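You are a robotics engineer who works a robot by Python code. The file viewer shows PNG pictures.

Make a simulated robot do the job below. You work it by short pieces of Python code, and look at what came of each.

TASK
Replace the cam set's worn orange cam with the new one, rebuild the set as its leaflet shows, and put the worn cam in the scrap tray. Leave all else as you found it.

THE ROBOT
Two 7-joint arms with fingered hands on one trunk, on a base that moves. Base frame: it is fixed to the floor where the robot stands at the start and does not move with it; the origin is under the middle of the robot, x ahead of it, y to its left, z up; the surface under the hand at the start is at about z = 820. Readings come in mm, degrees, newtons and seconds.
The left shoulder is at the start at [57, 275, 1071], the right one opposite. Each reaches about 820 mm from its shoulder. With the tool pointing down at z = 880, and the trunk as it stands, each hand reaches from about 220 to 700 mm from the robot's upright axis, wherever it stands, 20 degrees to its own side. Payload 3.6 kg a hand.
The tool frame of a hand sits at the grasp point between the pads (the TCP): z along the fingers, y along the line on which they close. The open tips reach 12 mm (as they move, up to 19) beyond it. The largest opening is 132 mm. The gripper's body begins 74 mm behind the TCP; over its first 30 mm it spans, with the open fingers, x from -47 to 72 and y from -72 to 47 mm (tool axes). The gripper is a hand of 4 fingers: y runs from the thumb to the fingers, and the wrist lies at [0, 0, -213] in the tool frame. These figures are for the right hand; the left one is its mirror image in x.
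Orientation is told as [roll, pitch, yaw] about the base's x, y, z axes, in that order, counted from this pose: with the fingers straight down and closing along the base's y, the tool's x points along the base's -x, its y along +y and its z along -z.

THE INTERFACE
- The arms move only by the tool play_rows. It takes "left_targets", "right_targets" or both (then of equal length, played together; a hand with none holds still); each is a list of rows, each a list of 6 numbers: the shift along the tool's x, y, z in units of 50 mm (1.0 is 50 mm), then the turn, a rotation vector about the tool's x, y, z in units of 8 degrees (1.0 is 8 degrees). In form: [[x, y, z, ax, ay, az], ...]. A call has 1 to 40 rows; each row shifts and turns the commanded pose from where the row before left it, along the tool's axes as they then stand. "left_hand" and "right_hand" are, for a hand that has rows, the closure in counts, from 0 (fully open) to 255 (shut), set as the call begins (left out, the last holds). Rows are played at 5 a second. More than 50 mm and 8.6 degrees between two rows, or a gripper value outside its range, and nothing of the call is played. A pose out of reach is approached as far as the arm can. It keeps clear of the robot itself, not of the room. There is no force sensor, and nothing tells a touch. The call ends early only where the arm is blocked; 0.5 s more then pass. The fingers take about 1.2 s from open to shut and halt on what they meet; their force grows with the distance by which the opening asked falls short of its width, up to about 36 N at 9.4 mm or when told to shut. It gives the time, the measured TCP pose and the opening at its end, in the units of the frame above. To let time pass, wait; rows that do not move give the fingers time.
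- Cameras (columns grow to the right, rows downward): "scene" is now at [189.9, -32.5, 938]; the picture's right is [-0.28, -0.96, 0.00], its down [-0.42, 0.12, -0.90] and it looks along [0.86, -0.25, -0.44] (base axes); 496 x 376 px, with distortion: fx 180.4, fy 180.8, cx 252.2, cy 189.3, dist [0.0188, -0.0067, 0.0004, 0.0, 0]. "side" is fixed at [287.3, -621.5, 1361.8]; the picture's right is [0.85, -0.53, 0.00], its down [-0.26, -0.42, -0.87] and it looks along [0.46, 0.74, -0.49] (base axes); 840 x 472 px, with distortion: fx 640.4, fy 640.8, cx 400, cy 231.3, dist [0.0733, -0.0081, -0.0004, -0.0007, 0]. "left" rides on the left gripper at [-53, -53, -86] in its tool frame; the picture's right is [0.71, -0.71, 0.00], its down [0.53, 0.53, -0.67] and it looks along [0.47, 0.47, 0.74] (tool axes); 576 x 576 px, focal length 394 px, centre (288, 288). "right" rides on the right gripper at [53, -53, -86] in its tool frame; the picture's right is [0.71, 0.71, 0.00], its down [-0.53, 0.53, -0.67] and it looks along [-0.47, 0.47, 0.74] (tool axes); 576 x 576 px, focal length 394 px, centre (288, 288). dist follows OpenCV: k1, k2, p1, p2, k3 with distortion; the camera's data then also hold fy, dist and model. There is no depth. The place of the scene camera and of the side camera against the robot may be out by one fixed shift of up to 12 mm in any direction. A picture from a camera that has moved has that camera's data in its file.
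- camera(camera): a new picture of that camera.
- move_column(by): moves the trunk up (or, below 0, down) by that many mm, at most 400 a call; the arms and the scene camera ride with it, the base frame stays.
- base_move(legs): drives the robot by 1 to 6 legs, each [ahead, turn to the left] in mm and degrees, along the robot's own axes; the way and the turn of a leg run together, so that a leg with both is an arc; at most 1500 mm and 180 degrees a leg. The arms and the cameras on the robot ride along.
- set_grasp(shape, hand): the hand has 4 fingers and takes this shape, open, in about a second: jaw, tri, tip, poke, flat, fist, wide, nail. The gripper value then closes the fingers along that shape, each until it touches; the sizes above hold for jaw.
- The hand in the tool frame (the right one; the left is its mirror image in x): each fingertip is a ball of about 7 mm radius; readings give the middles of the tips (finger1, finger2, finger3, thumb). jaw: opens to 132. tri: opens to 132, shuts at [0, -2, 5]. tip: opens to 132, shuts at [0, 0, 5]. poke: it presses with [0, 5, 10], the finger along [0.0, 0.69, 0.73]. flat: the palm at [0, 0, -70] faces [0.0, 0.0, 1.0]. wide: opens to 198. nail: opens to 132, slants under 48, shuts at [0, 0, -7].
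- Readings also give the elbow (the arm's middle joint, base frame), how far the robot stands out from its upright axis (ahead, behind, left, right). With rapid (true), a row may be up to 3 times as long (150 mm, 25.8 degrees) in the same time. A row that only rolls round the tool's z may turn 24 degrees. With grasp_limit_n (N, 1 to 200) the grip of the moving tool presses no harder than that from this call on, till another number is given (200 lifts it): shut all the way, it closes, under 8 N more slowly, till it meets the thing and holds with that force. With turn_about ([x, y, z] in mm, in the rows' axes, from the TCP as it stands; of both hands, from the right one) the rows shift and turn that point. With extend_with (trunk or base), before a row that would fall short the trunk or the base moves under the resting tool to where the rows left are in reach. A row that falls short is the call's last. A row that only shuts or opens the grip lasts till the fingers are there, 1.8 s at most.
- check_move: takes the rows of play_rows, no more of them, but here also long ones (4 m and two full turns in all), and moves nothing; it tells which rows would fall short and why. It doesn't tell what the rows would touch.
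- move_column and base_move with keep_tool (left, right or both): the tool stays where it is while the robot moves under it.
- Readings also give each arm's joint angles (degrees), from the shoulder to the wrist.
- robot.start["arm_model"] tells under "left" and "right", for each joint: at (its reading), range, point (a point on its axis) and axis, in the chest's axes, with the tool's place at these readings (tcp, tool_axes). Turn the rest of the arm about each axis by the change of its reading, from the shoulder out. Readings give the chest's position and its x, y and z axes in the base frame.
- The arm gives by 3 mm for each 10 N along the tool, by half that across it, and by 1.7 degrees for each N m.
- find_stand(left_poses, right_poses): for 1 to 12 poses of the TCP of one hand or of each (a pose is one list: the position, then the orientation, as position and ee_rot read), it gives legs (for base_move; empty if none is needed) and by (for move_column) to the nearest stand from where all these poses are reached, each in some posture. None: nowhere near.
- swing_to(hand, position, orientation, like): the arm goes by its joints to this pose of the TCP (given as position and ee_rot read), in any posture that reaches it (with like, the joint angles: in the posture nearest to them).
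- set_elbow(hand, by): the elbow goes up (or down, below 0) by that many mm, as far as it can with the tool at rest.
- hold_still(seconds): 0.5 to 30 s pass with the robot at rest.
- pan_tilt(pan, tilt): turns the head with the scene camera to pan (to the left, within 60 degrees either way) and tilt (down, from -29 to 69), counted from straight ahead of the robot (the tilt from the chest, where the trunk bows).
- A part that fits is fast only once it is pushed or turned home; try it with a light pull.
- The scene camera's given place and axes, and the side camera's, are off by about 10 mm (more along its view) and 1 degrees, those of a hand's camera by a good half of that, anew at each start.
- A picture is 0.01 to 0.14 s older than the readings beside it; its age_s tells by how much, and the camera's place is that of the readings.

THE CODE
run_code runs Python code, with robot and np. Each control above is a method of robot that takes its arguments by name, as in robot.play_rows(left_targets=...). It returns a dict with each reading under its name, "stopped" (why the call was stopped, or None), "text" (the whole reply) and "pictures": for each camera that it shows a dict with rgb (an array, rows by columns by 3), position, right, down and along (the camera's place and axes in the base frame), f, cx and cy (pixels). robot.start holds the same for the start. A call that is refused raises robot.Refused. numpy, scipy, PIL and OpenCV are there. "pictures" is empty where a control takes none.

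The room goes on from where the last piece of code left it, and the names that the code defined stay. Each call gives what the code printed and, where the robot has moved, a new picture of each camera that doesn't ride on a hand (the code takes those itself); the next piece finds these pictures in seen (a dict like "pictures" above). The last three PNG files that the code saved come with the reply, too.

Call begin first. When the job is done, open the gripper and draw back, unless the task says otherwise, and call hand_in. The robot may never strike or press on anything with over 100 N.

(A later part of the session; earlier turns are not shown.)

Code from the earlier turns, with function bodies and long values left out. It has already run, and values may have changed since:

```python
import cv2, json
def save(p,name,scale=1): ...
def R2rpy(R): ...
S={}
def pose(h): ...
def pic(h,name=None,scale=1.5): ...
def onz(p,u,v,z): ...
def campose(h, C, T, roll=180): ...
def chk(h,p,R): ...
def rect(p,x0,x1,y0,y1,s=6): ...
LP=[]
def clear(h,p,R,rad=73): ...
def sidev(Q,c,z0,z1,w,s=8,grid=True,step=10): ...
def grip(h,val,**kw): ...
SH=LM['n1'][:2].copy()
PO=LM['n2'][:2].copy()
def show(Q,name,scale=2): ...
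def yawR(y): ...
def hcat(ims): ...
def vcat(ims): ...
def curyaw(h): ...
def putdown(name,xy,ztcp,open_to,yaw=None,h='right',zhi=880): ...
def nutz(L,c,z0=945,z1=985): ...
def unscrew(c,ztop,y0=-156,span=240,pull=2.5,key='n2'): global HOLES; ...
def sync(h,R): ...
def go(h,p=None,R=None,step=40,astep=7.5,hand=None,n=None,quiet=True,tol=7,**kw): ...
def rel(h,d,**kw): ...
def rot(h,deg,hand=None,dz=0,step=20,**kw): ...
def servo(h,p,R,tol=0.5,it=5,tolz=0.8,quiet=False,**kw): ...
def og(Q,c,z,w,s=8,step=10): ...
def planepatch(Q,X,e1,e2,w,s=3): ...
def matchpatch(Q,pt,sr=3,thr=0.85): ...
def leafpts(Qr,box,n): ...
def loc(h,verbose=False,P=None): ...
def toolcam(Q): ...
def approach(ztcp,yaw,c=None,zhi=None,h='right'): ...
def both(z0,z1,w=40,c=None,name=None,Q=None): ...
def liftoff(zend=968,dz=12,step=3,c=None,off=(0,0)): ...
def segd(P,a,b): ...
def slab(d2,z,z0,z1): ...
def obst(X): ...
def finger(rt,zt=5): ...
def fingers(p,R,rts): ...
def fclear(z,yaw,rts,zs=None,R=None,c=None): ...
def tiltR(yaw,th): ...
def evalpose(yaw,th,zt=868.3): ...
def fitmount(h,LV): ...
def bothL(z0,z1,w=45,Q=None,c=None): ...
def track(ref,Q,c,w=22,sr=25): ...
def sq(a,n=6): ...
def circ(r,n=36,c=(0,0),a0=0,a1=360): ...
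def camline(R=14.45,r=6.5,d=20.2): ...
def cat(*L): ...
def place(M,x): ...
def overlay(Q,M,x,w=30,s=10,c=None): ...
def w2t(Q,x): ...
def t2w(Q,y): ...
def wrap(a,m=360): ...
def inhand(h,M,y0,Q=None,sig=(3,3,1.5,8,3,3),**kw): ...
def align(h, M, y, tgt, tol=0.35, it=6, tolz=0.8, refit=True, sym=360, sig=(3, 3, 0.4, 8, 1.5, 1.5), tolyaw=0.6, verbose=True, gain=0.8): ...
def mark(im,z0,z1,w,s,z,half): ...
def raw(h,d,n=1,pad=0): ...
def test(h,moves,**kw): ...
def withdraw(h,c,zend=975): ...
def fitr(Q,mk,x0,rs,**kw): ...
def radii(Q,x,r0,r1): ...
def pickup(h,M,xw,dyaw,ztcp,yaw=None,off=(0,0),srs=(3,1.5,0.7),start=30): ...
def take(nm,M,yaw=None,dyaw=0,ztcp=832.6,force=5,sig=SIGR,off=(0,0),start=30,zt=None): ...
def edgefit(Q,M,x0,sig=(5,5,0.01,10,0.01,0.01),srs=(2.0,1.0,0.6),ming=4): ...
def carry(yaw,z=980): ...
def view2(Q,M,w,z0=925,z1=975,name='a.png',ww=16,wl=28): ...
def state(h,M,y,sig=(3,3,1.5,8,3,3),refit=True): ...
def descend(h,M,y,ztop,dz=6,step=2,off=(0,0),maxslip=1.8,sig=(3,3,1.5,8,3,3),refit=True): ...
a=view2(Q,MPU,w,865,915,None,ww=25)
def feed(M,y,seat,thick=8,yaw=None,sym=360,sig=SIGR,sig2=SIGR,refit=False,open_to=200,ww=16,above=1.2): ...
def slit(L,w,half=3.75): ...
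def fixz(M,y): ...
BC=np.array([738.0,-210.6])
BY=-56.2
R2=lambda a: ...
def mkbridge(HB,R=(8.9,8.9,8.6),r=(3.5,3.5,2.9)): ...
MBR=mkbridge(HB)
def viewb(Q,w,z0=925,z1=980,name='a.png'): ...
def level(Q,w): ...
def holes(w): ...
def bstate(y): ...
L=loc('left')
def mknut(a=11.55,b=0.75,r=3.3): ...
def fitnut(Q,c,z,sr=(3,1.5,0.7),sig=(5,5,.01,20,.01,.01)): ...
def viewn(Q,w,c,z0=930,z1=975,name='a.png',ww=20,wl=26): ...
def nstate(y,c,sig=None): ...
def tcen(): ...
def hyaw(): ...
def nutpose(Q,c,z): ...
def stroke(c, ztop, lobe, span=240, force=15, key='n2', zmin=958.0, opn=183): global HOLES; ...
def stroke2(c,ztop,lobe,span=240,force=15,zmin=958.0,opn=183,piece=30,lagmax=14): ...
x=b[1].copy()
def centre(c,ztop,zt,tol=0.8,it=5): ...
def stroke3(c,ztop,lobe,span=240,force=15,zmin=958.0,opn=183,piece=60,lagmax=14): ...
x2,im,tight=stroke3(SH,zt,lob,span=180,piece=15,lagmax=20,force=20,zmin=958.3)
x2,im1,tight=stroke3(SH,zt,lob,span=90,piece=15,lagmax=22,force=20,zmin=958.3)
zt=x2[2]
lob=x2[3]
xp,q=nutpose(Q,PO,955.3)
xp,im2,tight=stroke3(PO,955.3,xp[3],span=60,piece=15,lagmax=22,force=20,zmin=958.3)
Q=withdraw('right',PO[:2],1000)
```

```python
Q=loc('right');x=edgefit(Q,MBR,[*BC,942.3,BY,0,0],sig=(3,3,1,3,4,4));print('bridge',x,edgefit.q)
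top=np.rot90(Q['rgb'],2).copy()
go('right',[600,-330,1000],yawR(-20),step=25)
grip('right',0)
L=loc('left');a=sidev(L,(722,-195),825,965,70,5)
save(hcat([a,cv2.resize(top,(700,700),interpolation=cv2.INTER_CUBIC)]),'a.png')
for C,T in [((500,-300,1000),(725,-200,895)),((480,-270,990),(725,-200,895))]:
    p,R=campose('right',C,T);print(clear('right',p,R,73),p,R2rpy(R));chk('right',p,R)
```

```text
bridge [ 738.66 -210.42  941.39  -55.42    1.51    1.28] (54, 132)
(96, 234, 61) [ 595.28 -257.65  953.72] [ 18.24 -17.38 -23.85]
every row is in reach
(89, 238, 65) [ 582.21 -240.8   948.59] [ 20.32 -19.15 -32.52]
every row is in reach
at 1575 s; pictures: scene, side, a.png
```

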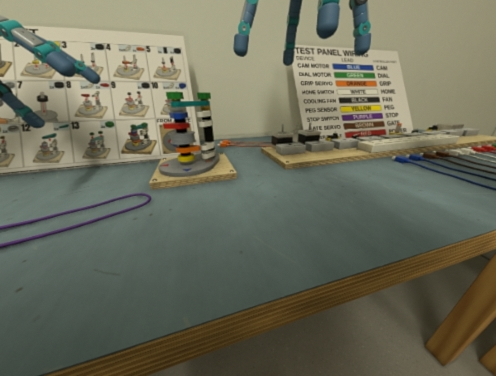

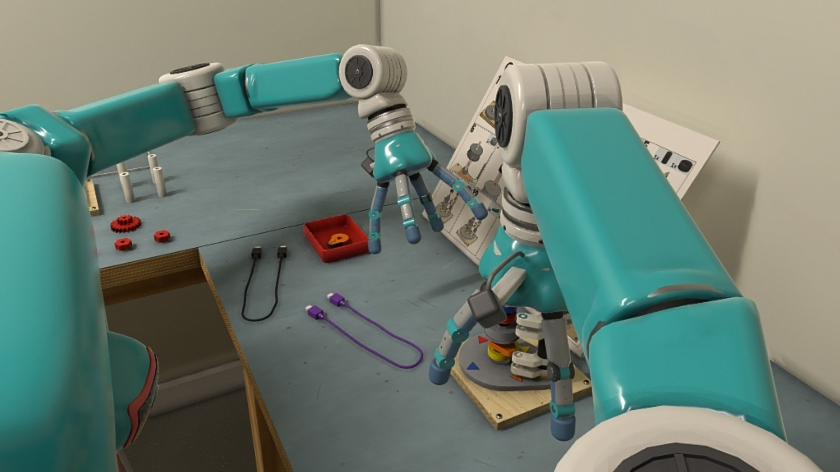

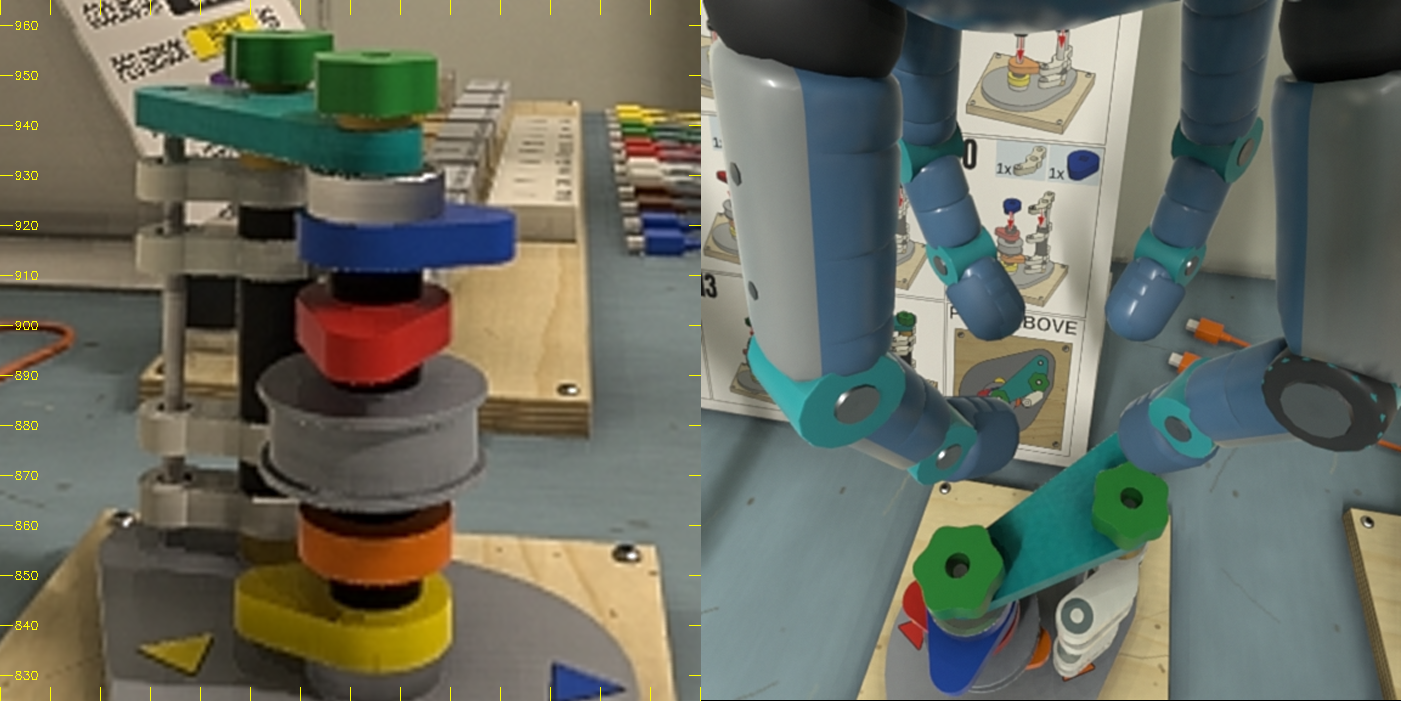

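```python
p,R=campose('right',(480,-270,990),(725,-200,895));go('right',p,R,step=20)
Q=loc('right');b=sidev(Q,(725,-200),825,970,65,5)
lf=rect(LP[2],255,330,15,95,9)
save(hcat([b,lf]),'a.png')
go('right',[480,-380,1000],yawR(-10),step=25)
s0=robot.start['pictures']['side']['rgb'];s1=pic('side')['rgb']
save(vcat([s0,s1]),'b.png')
```

```text
at 1578 s; pictures: scene, side, a.png, b.png
```

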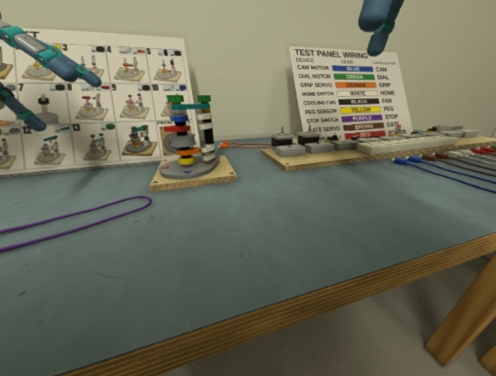

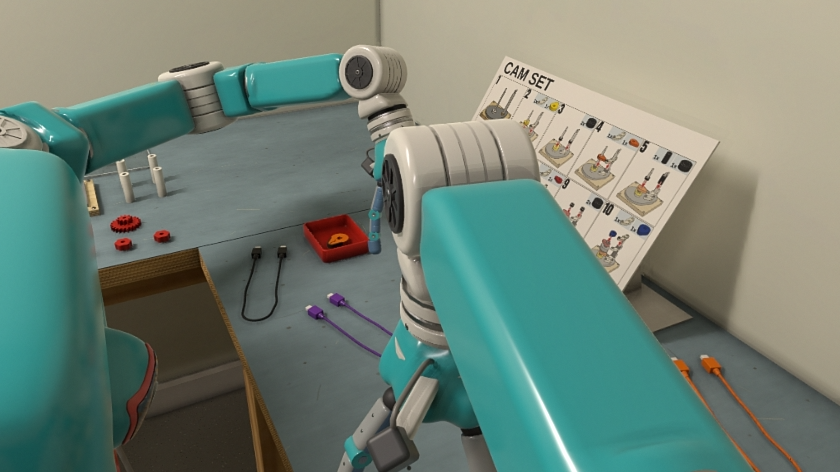

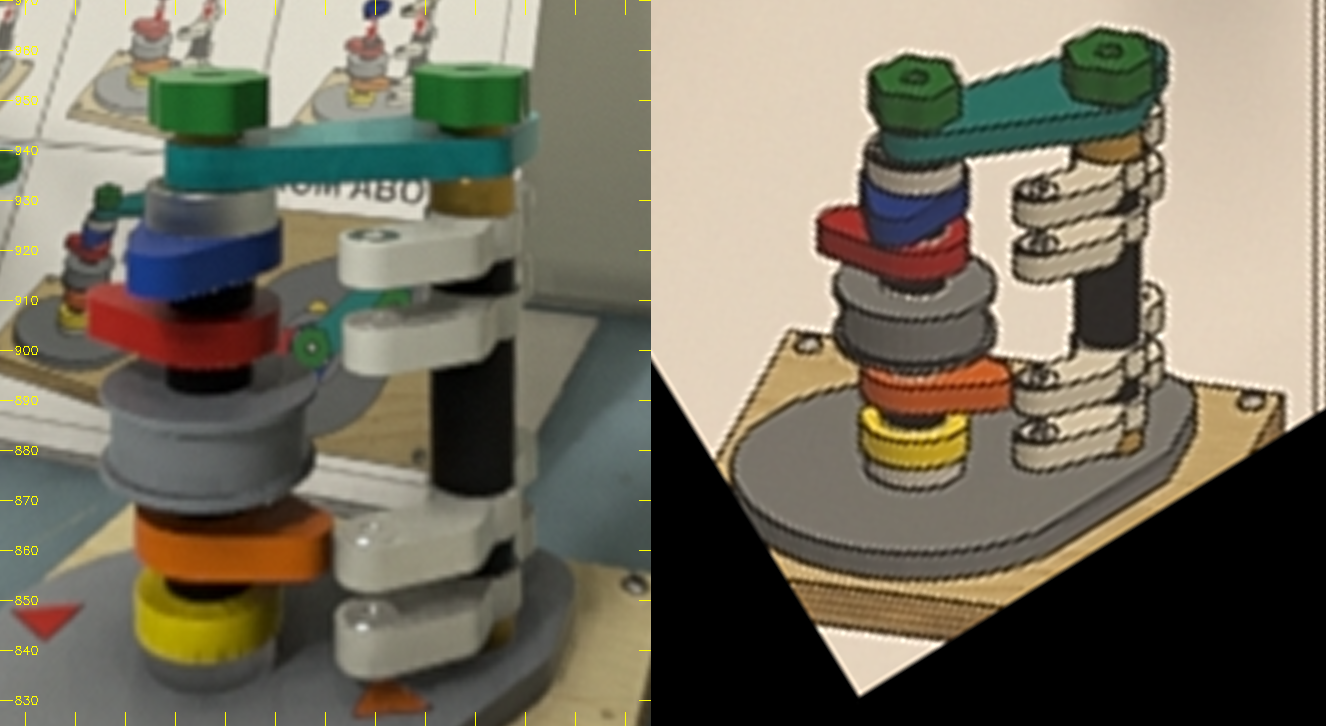

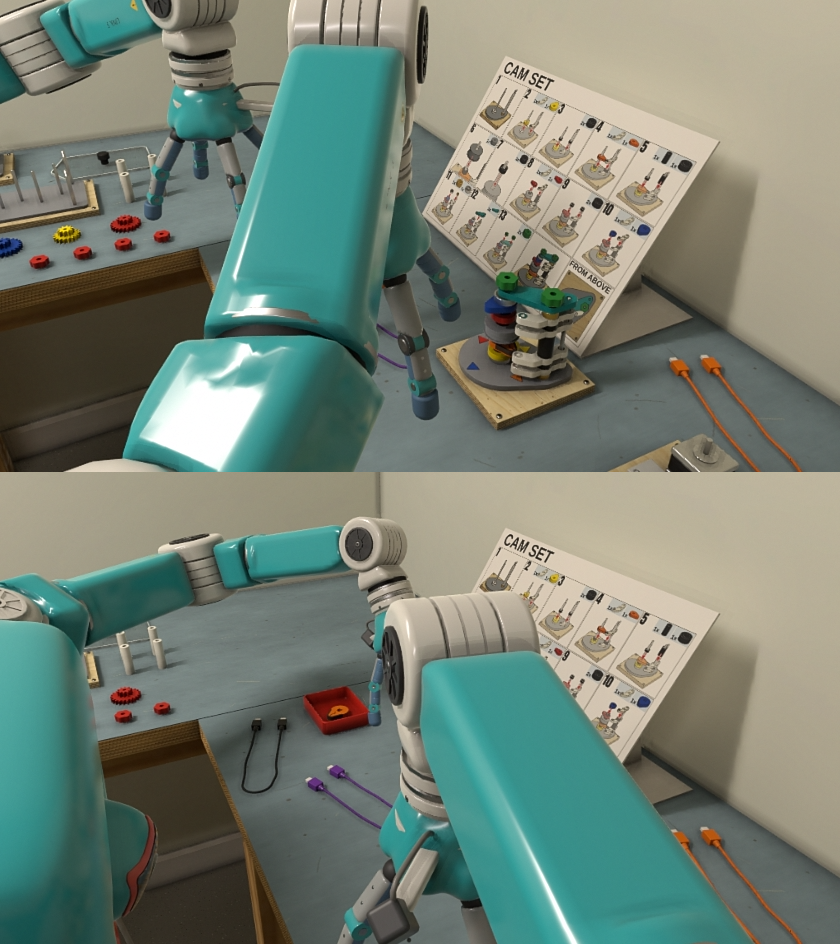

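```python
rel('left',[-40,20,70],step=20)
Ps=pic('side');tr=onz(Ps,337,240,826);print(tr)
p,R=campose('left',tr+np.array([-150,30,270.]),tr);print(p,R2rpy(R),clear('left',p,R))
t=chk('left',p,R)
if 'every row' in t and min(clear('left',p,R))>40:
    go('left',p,R,step=25);show(pic('left'),'a.png',1.5)
print(pose('left')[0],pose('right')[0],S['left_finger_gap'],S['right_finger_gap'])
```

```text
[688.26 210.35 826.  ]
[591.98 229.61 995.93] [  -8.82   -8.72 -145.64] (149, 259, 329)
every row is in reach
[591.7 229.9 995.3] [ 478.8 -378.4  999.9] 131.9 130.4
at 1582 s; pictures: scene, side, a.png
```

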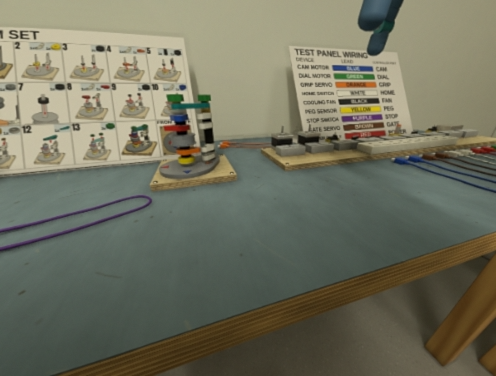

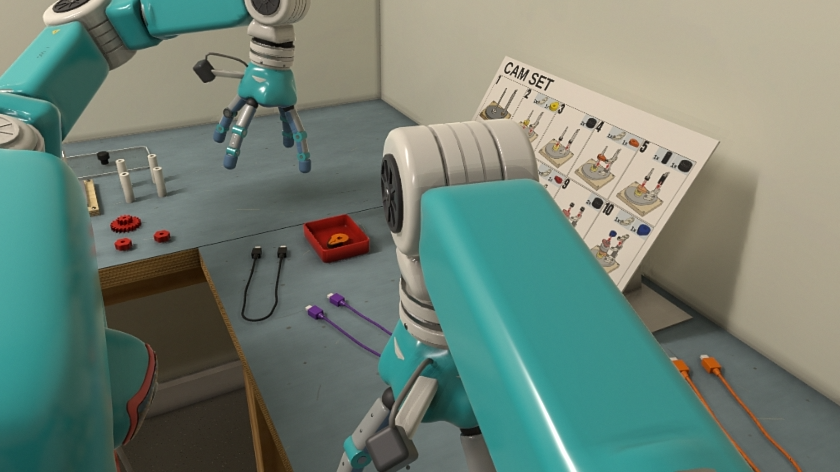

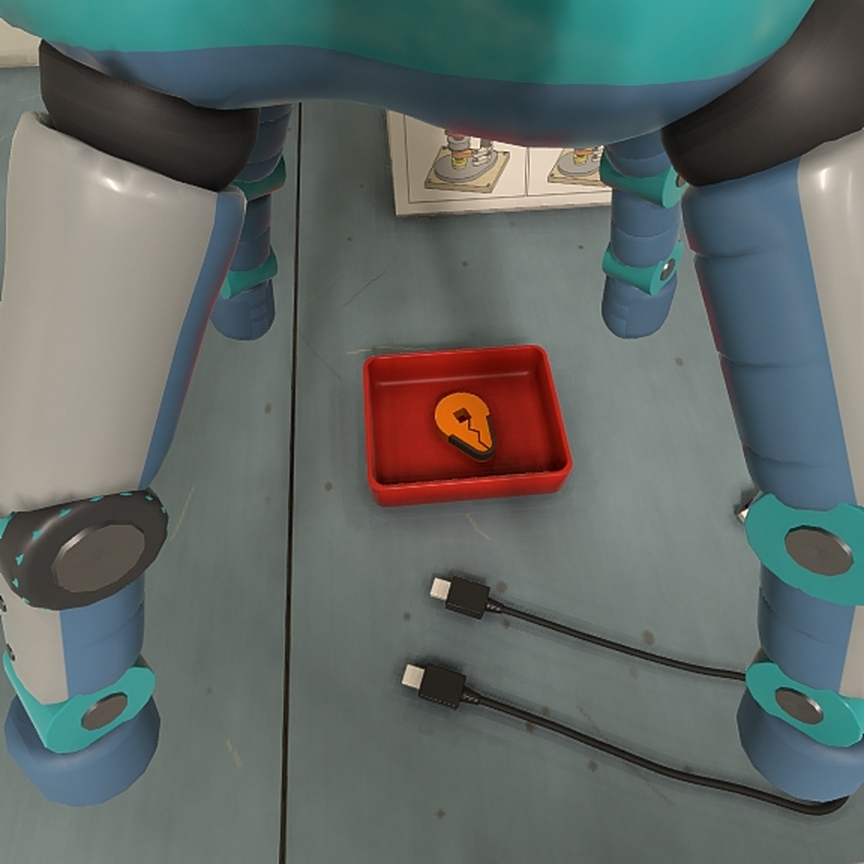

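Request:
hand_in()

```text
Handed in.
```

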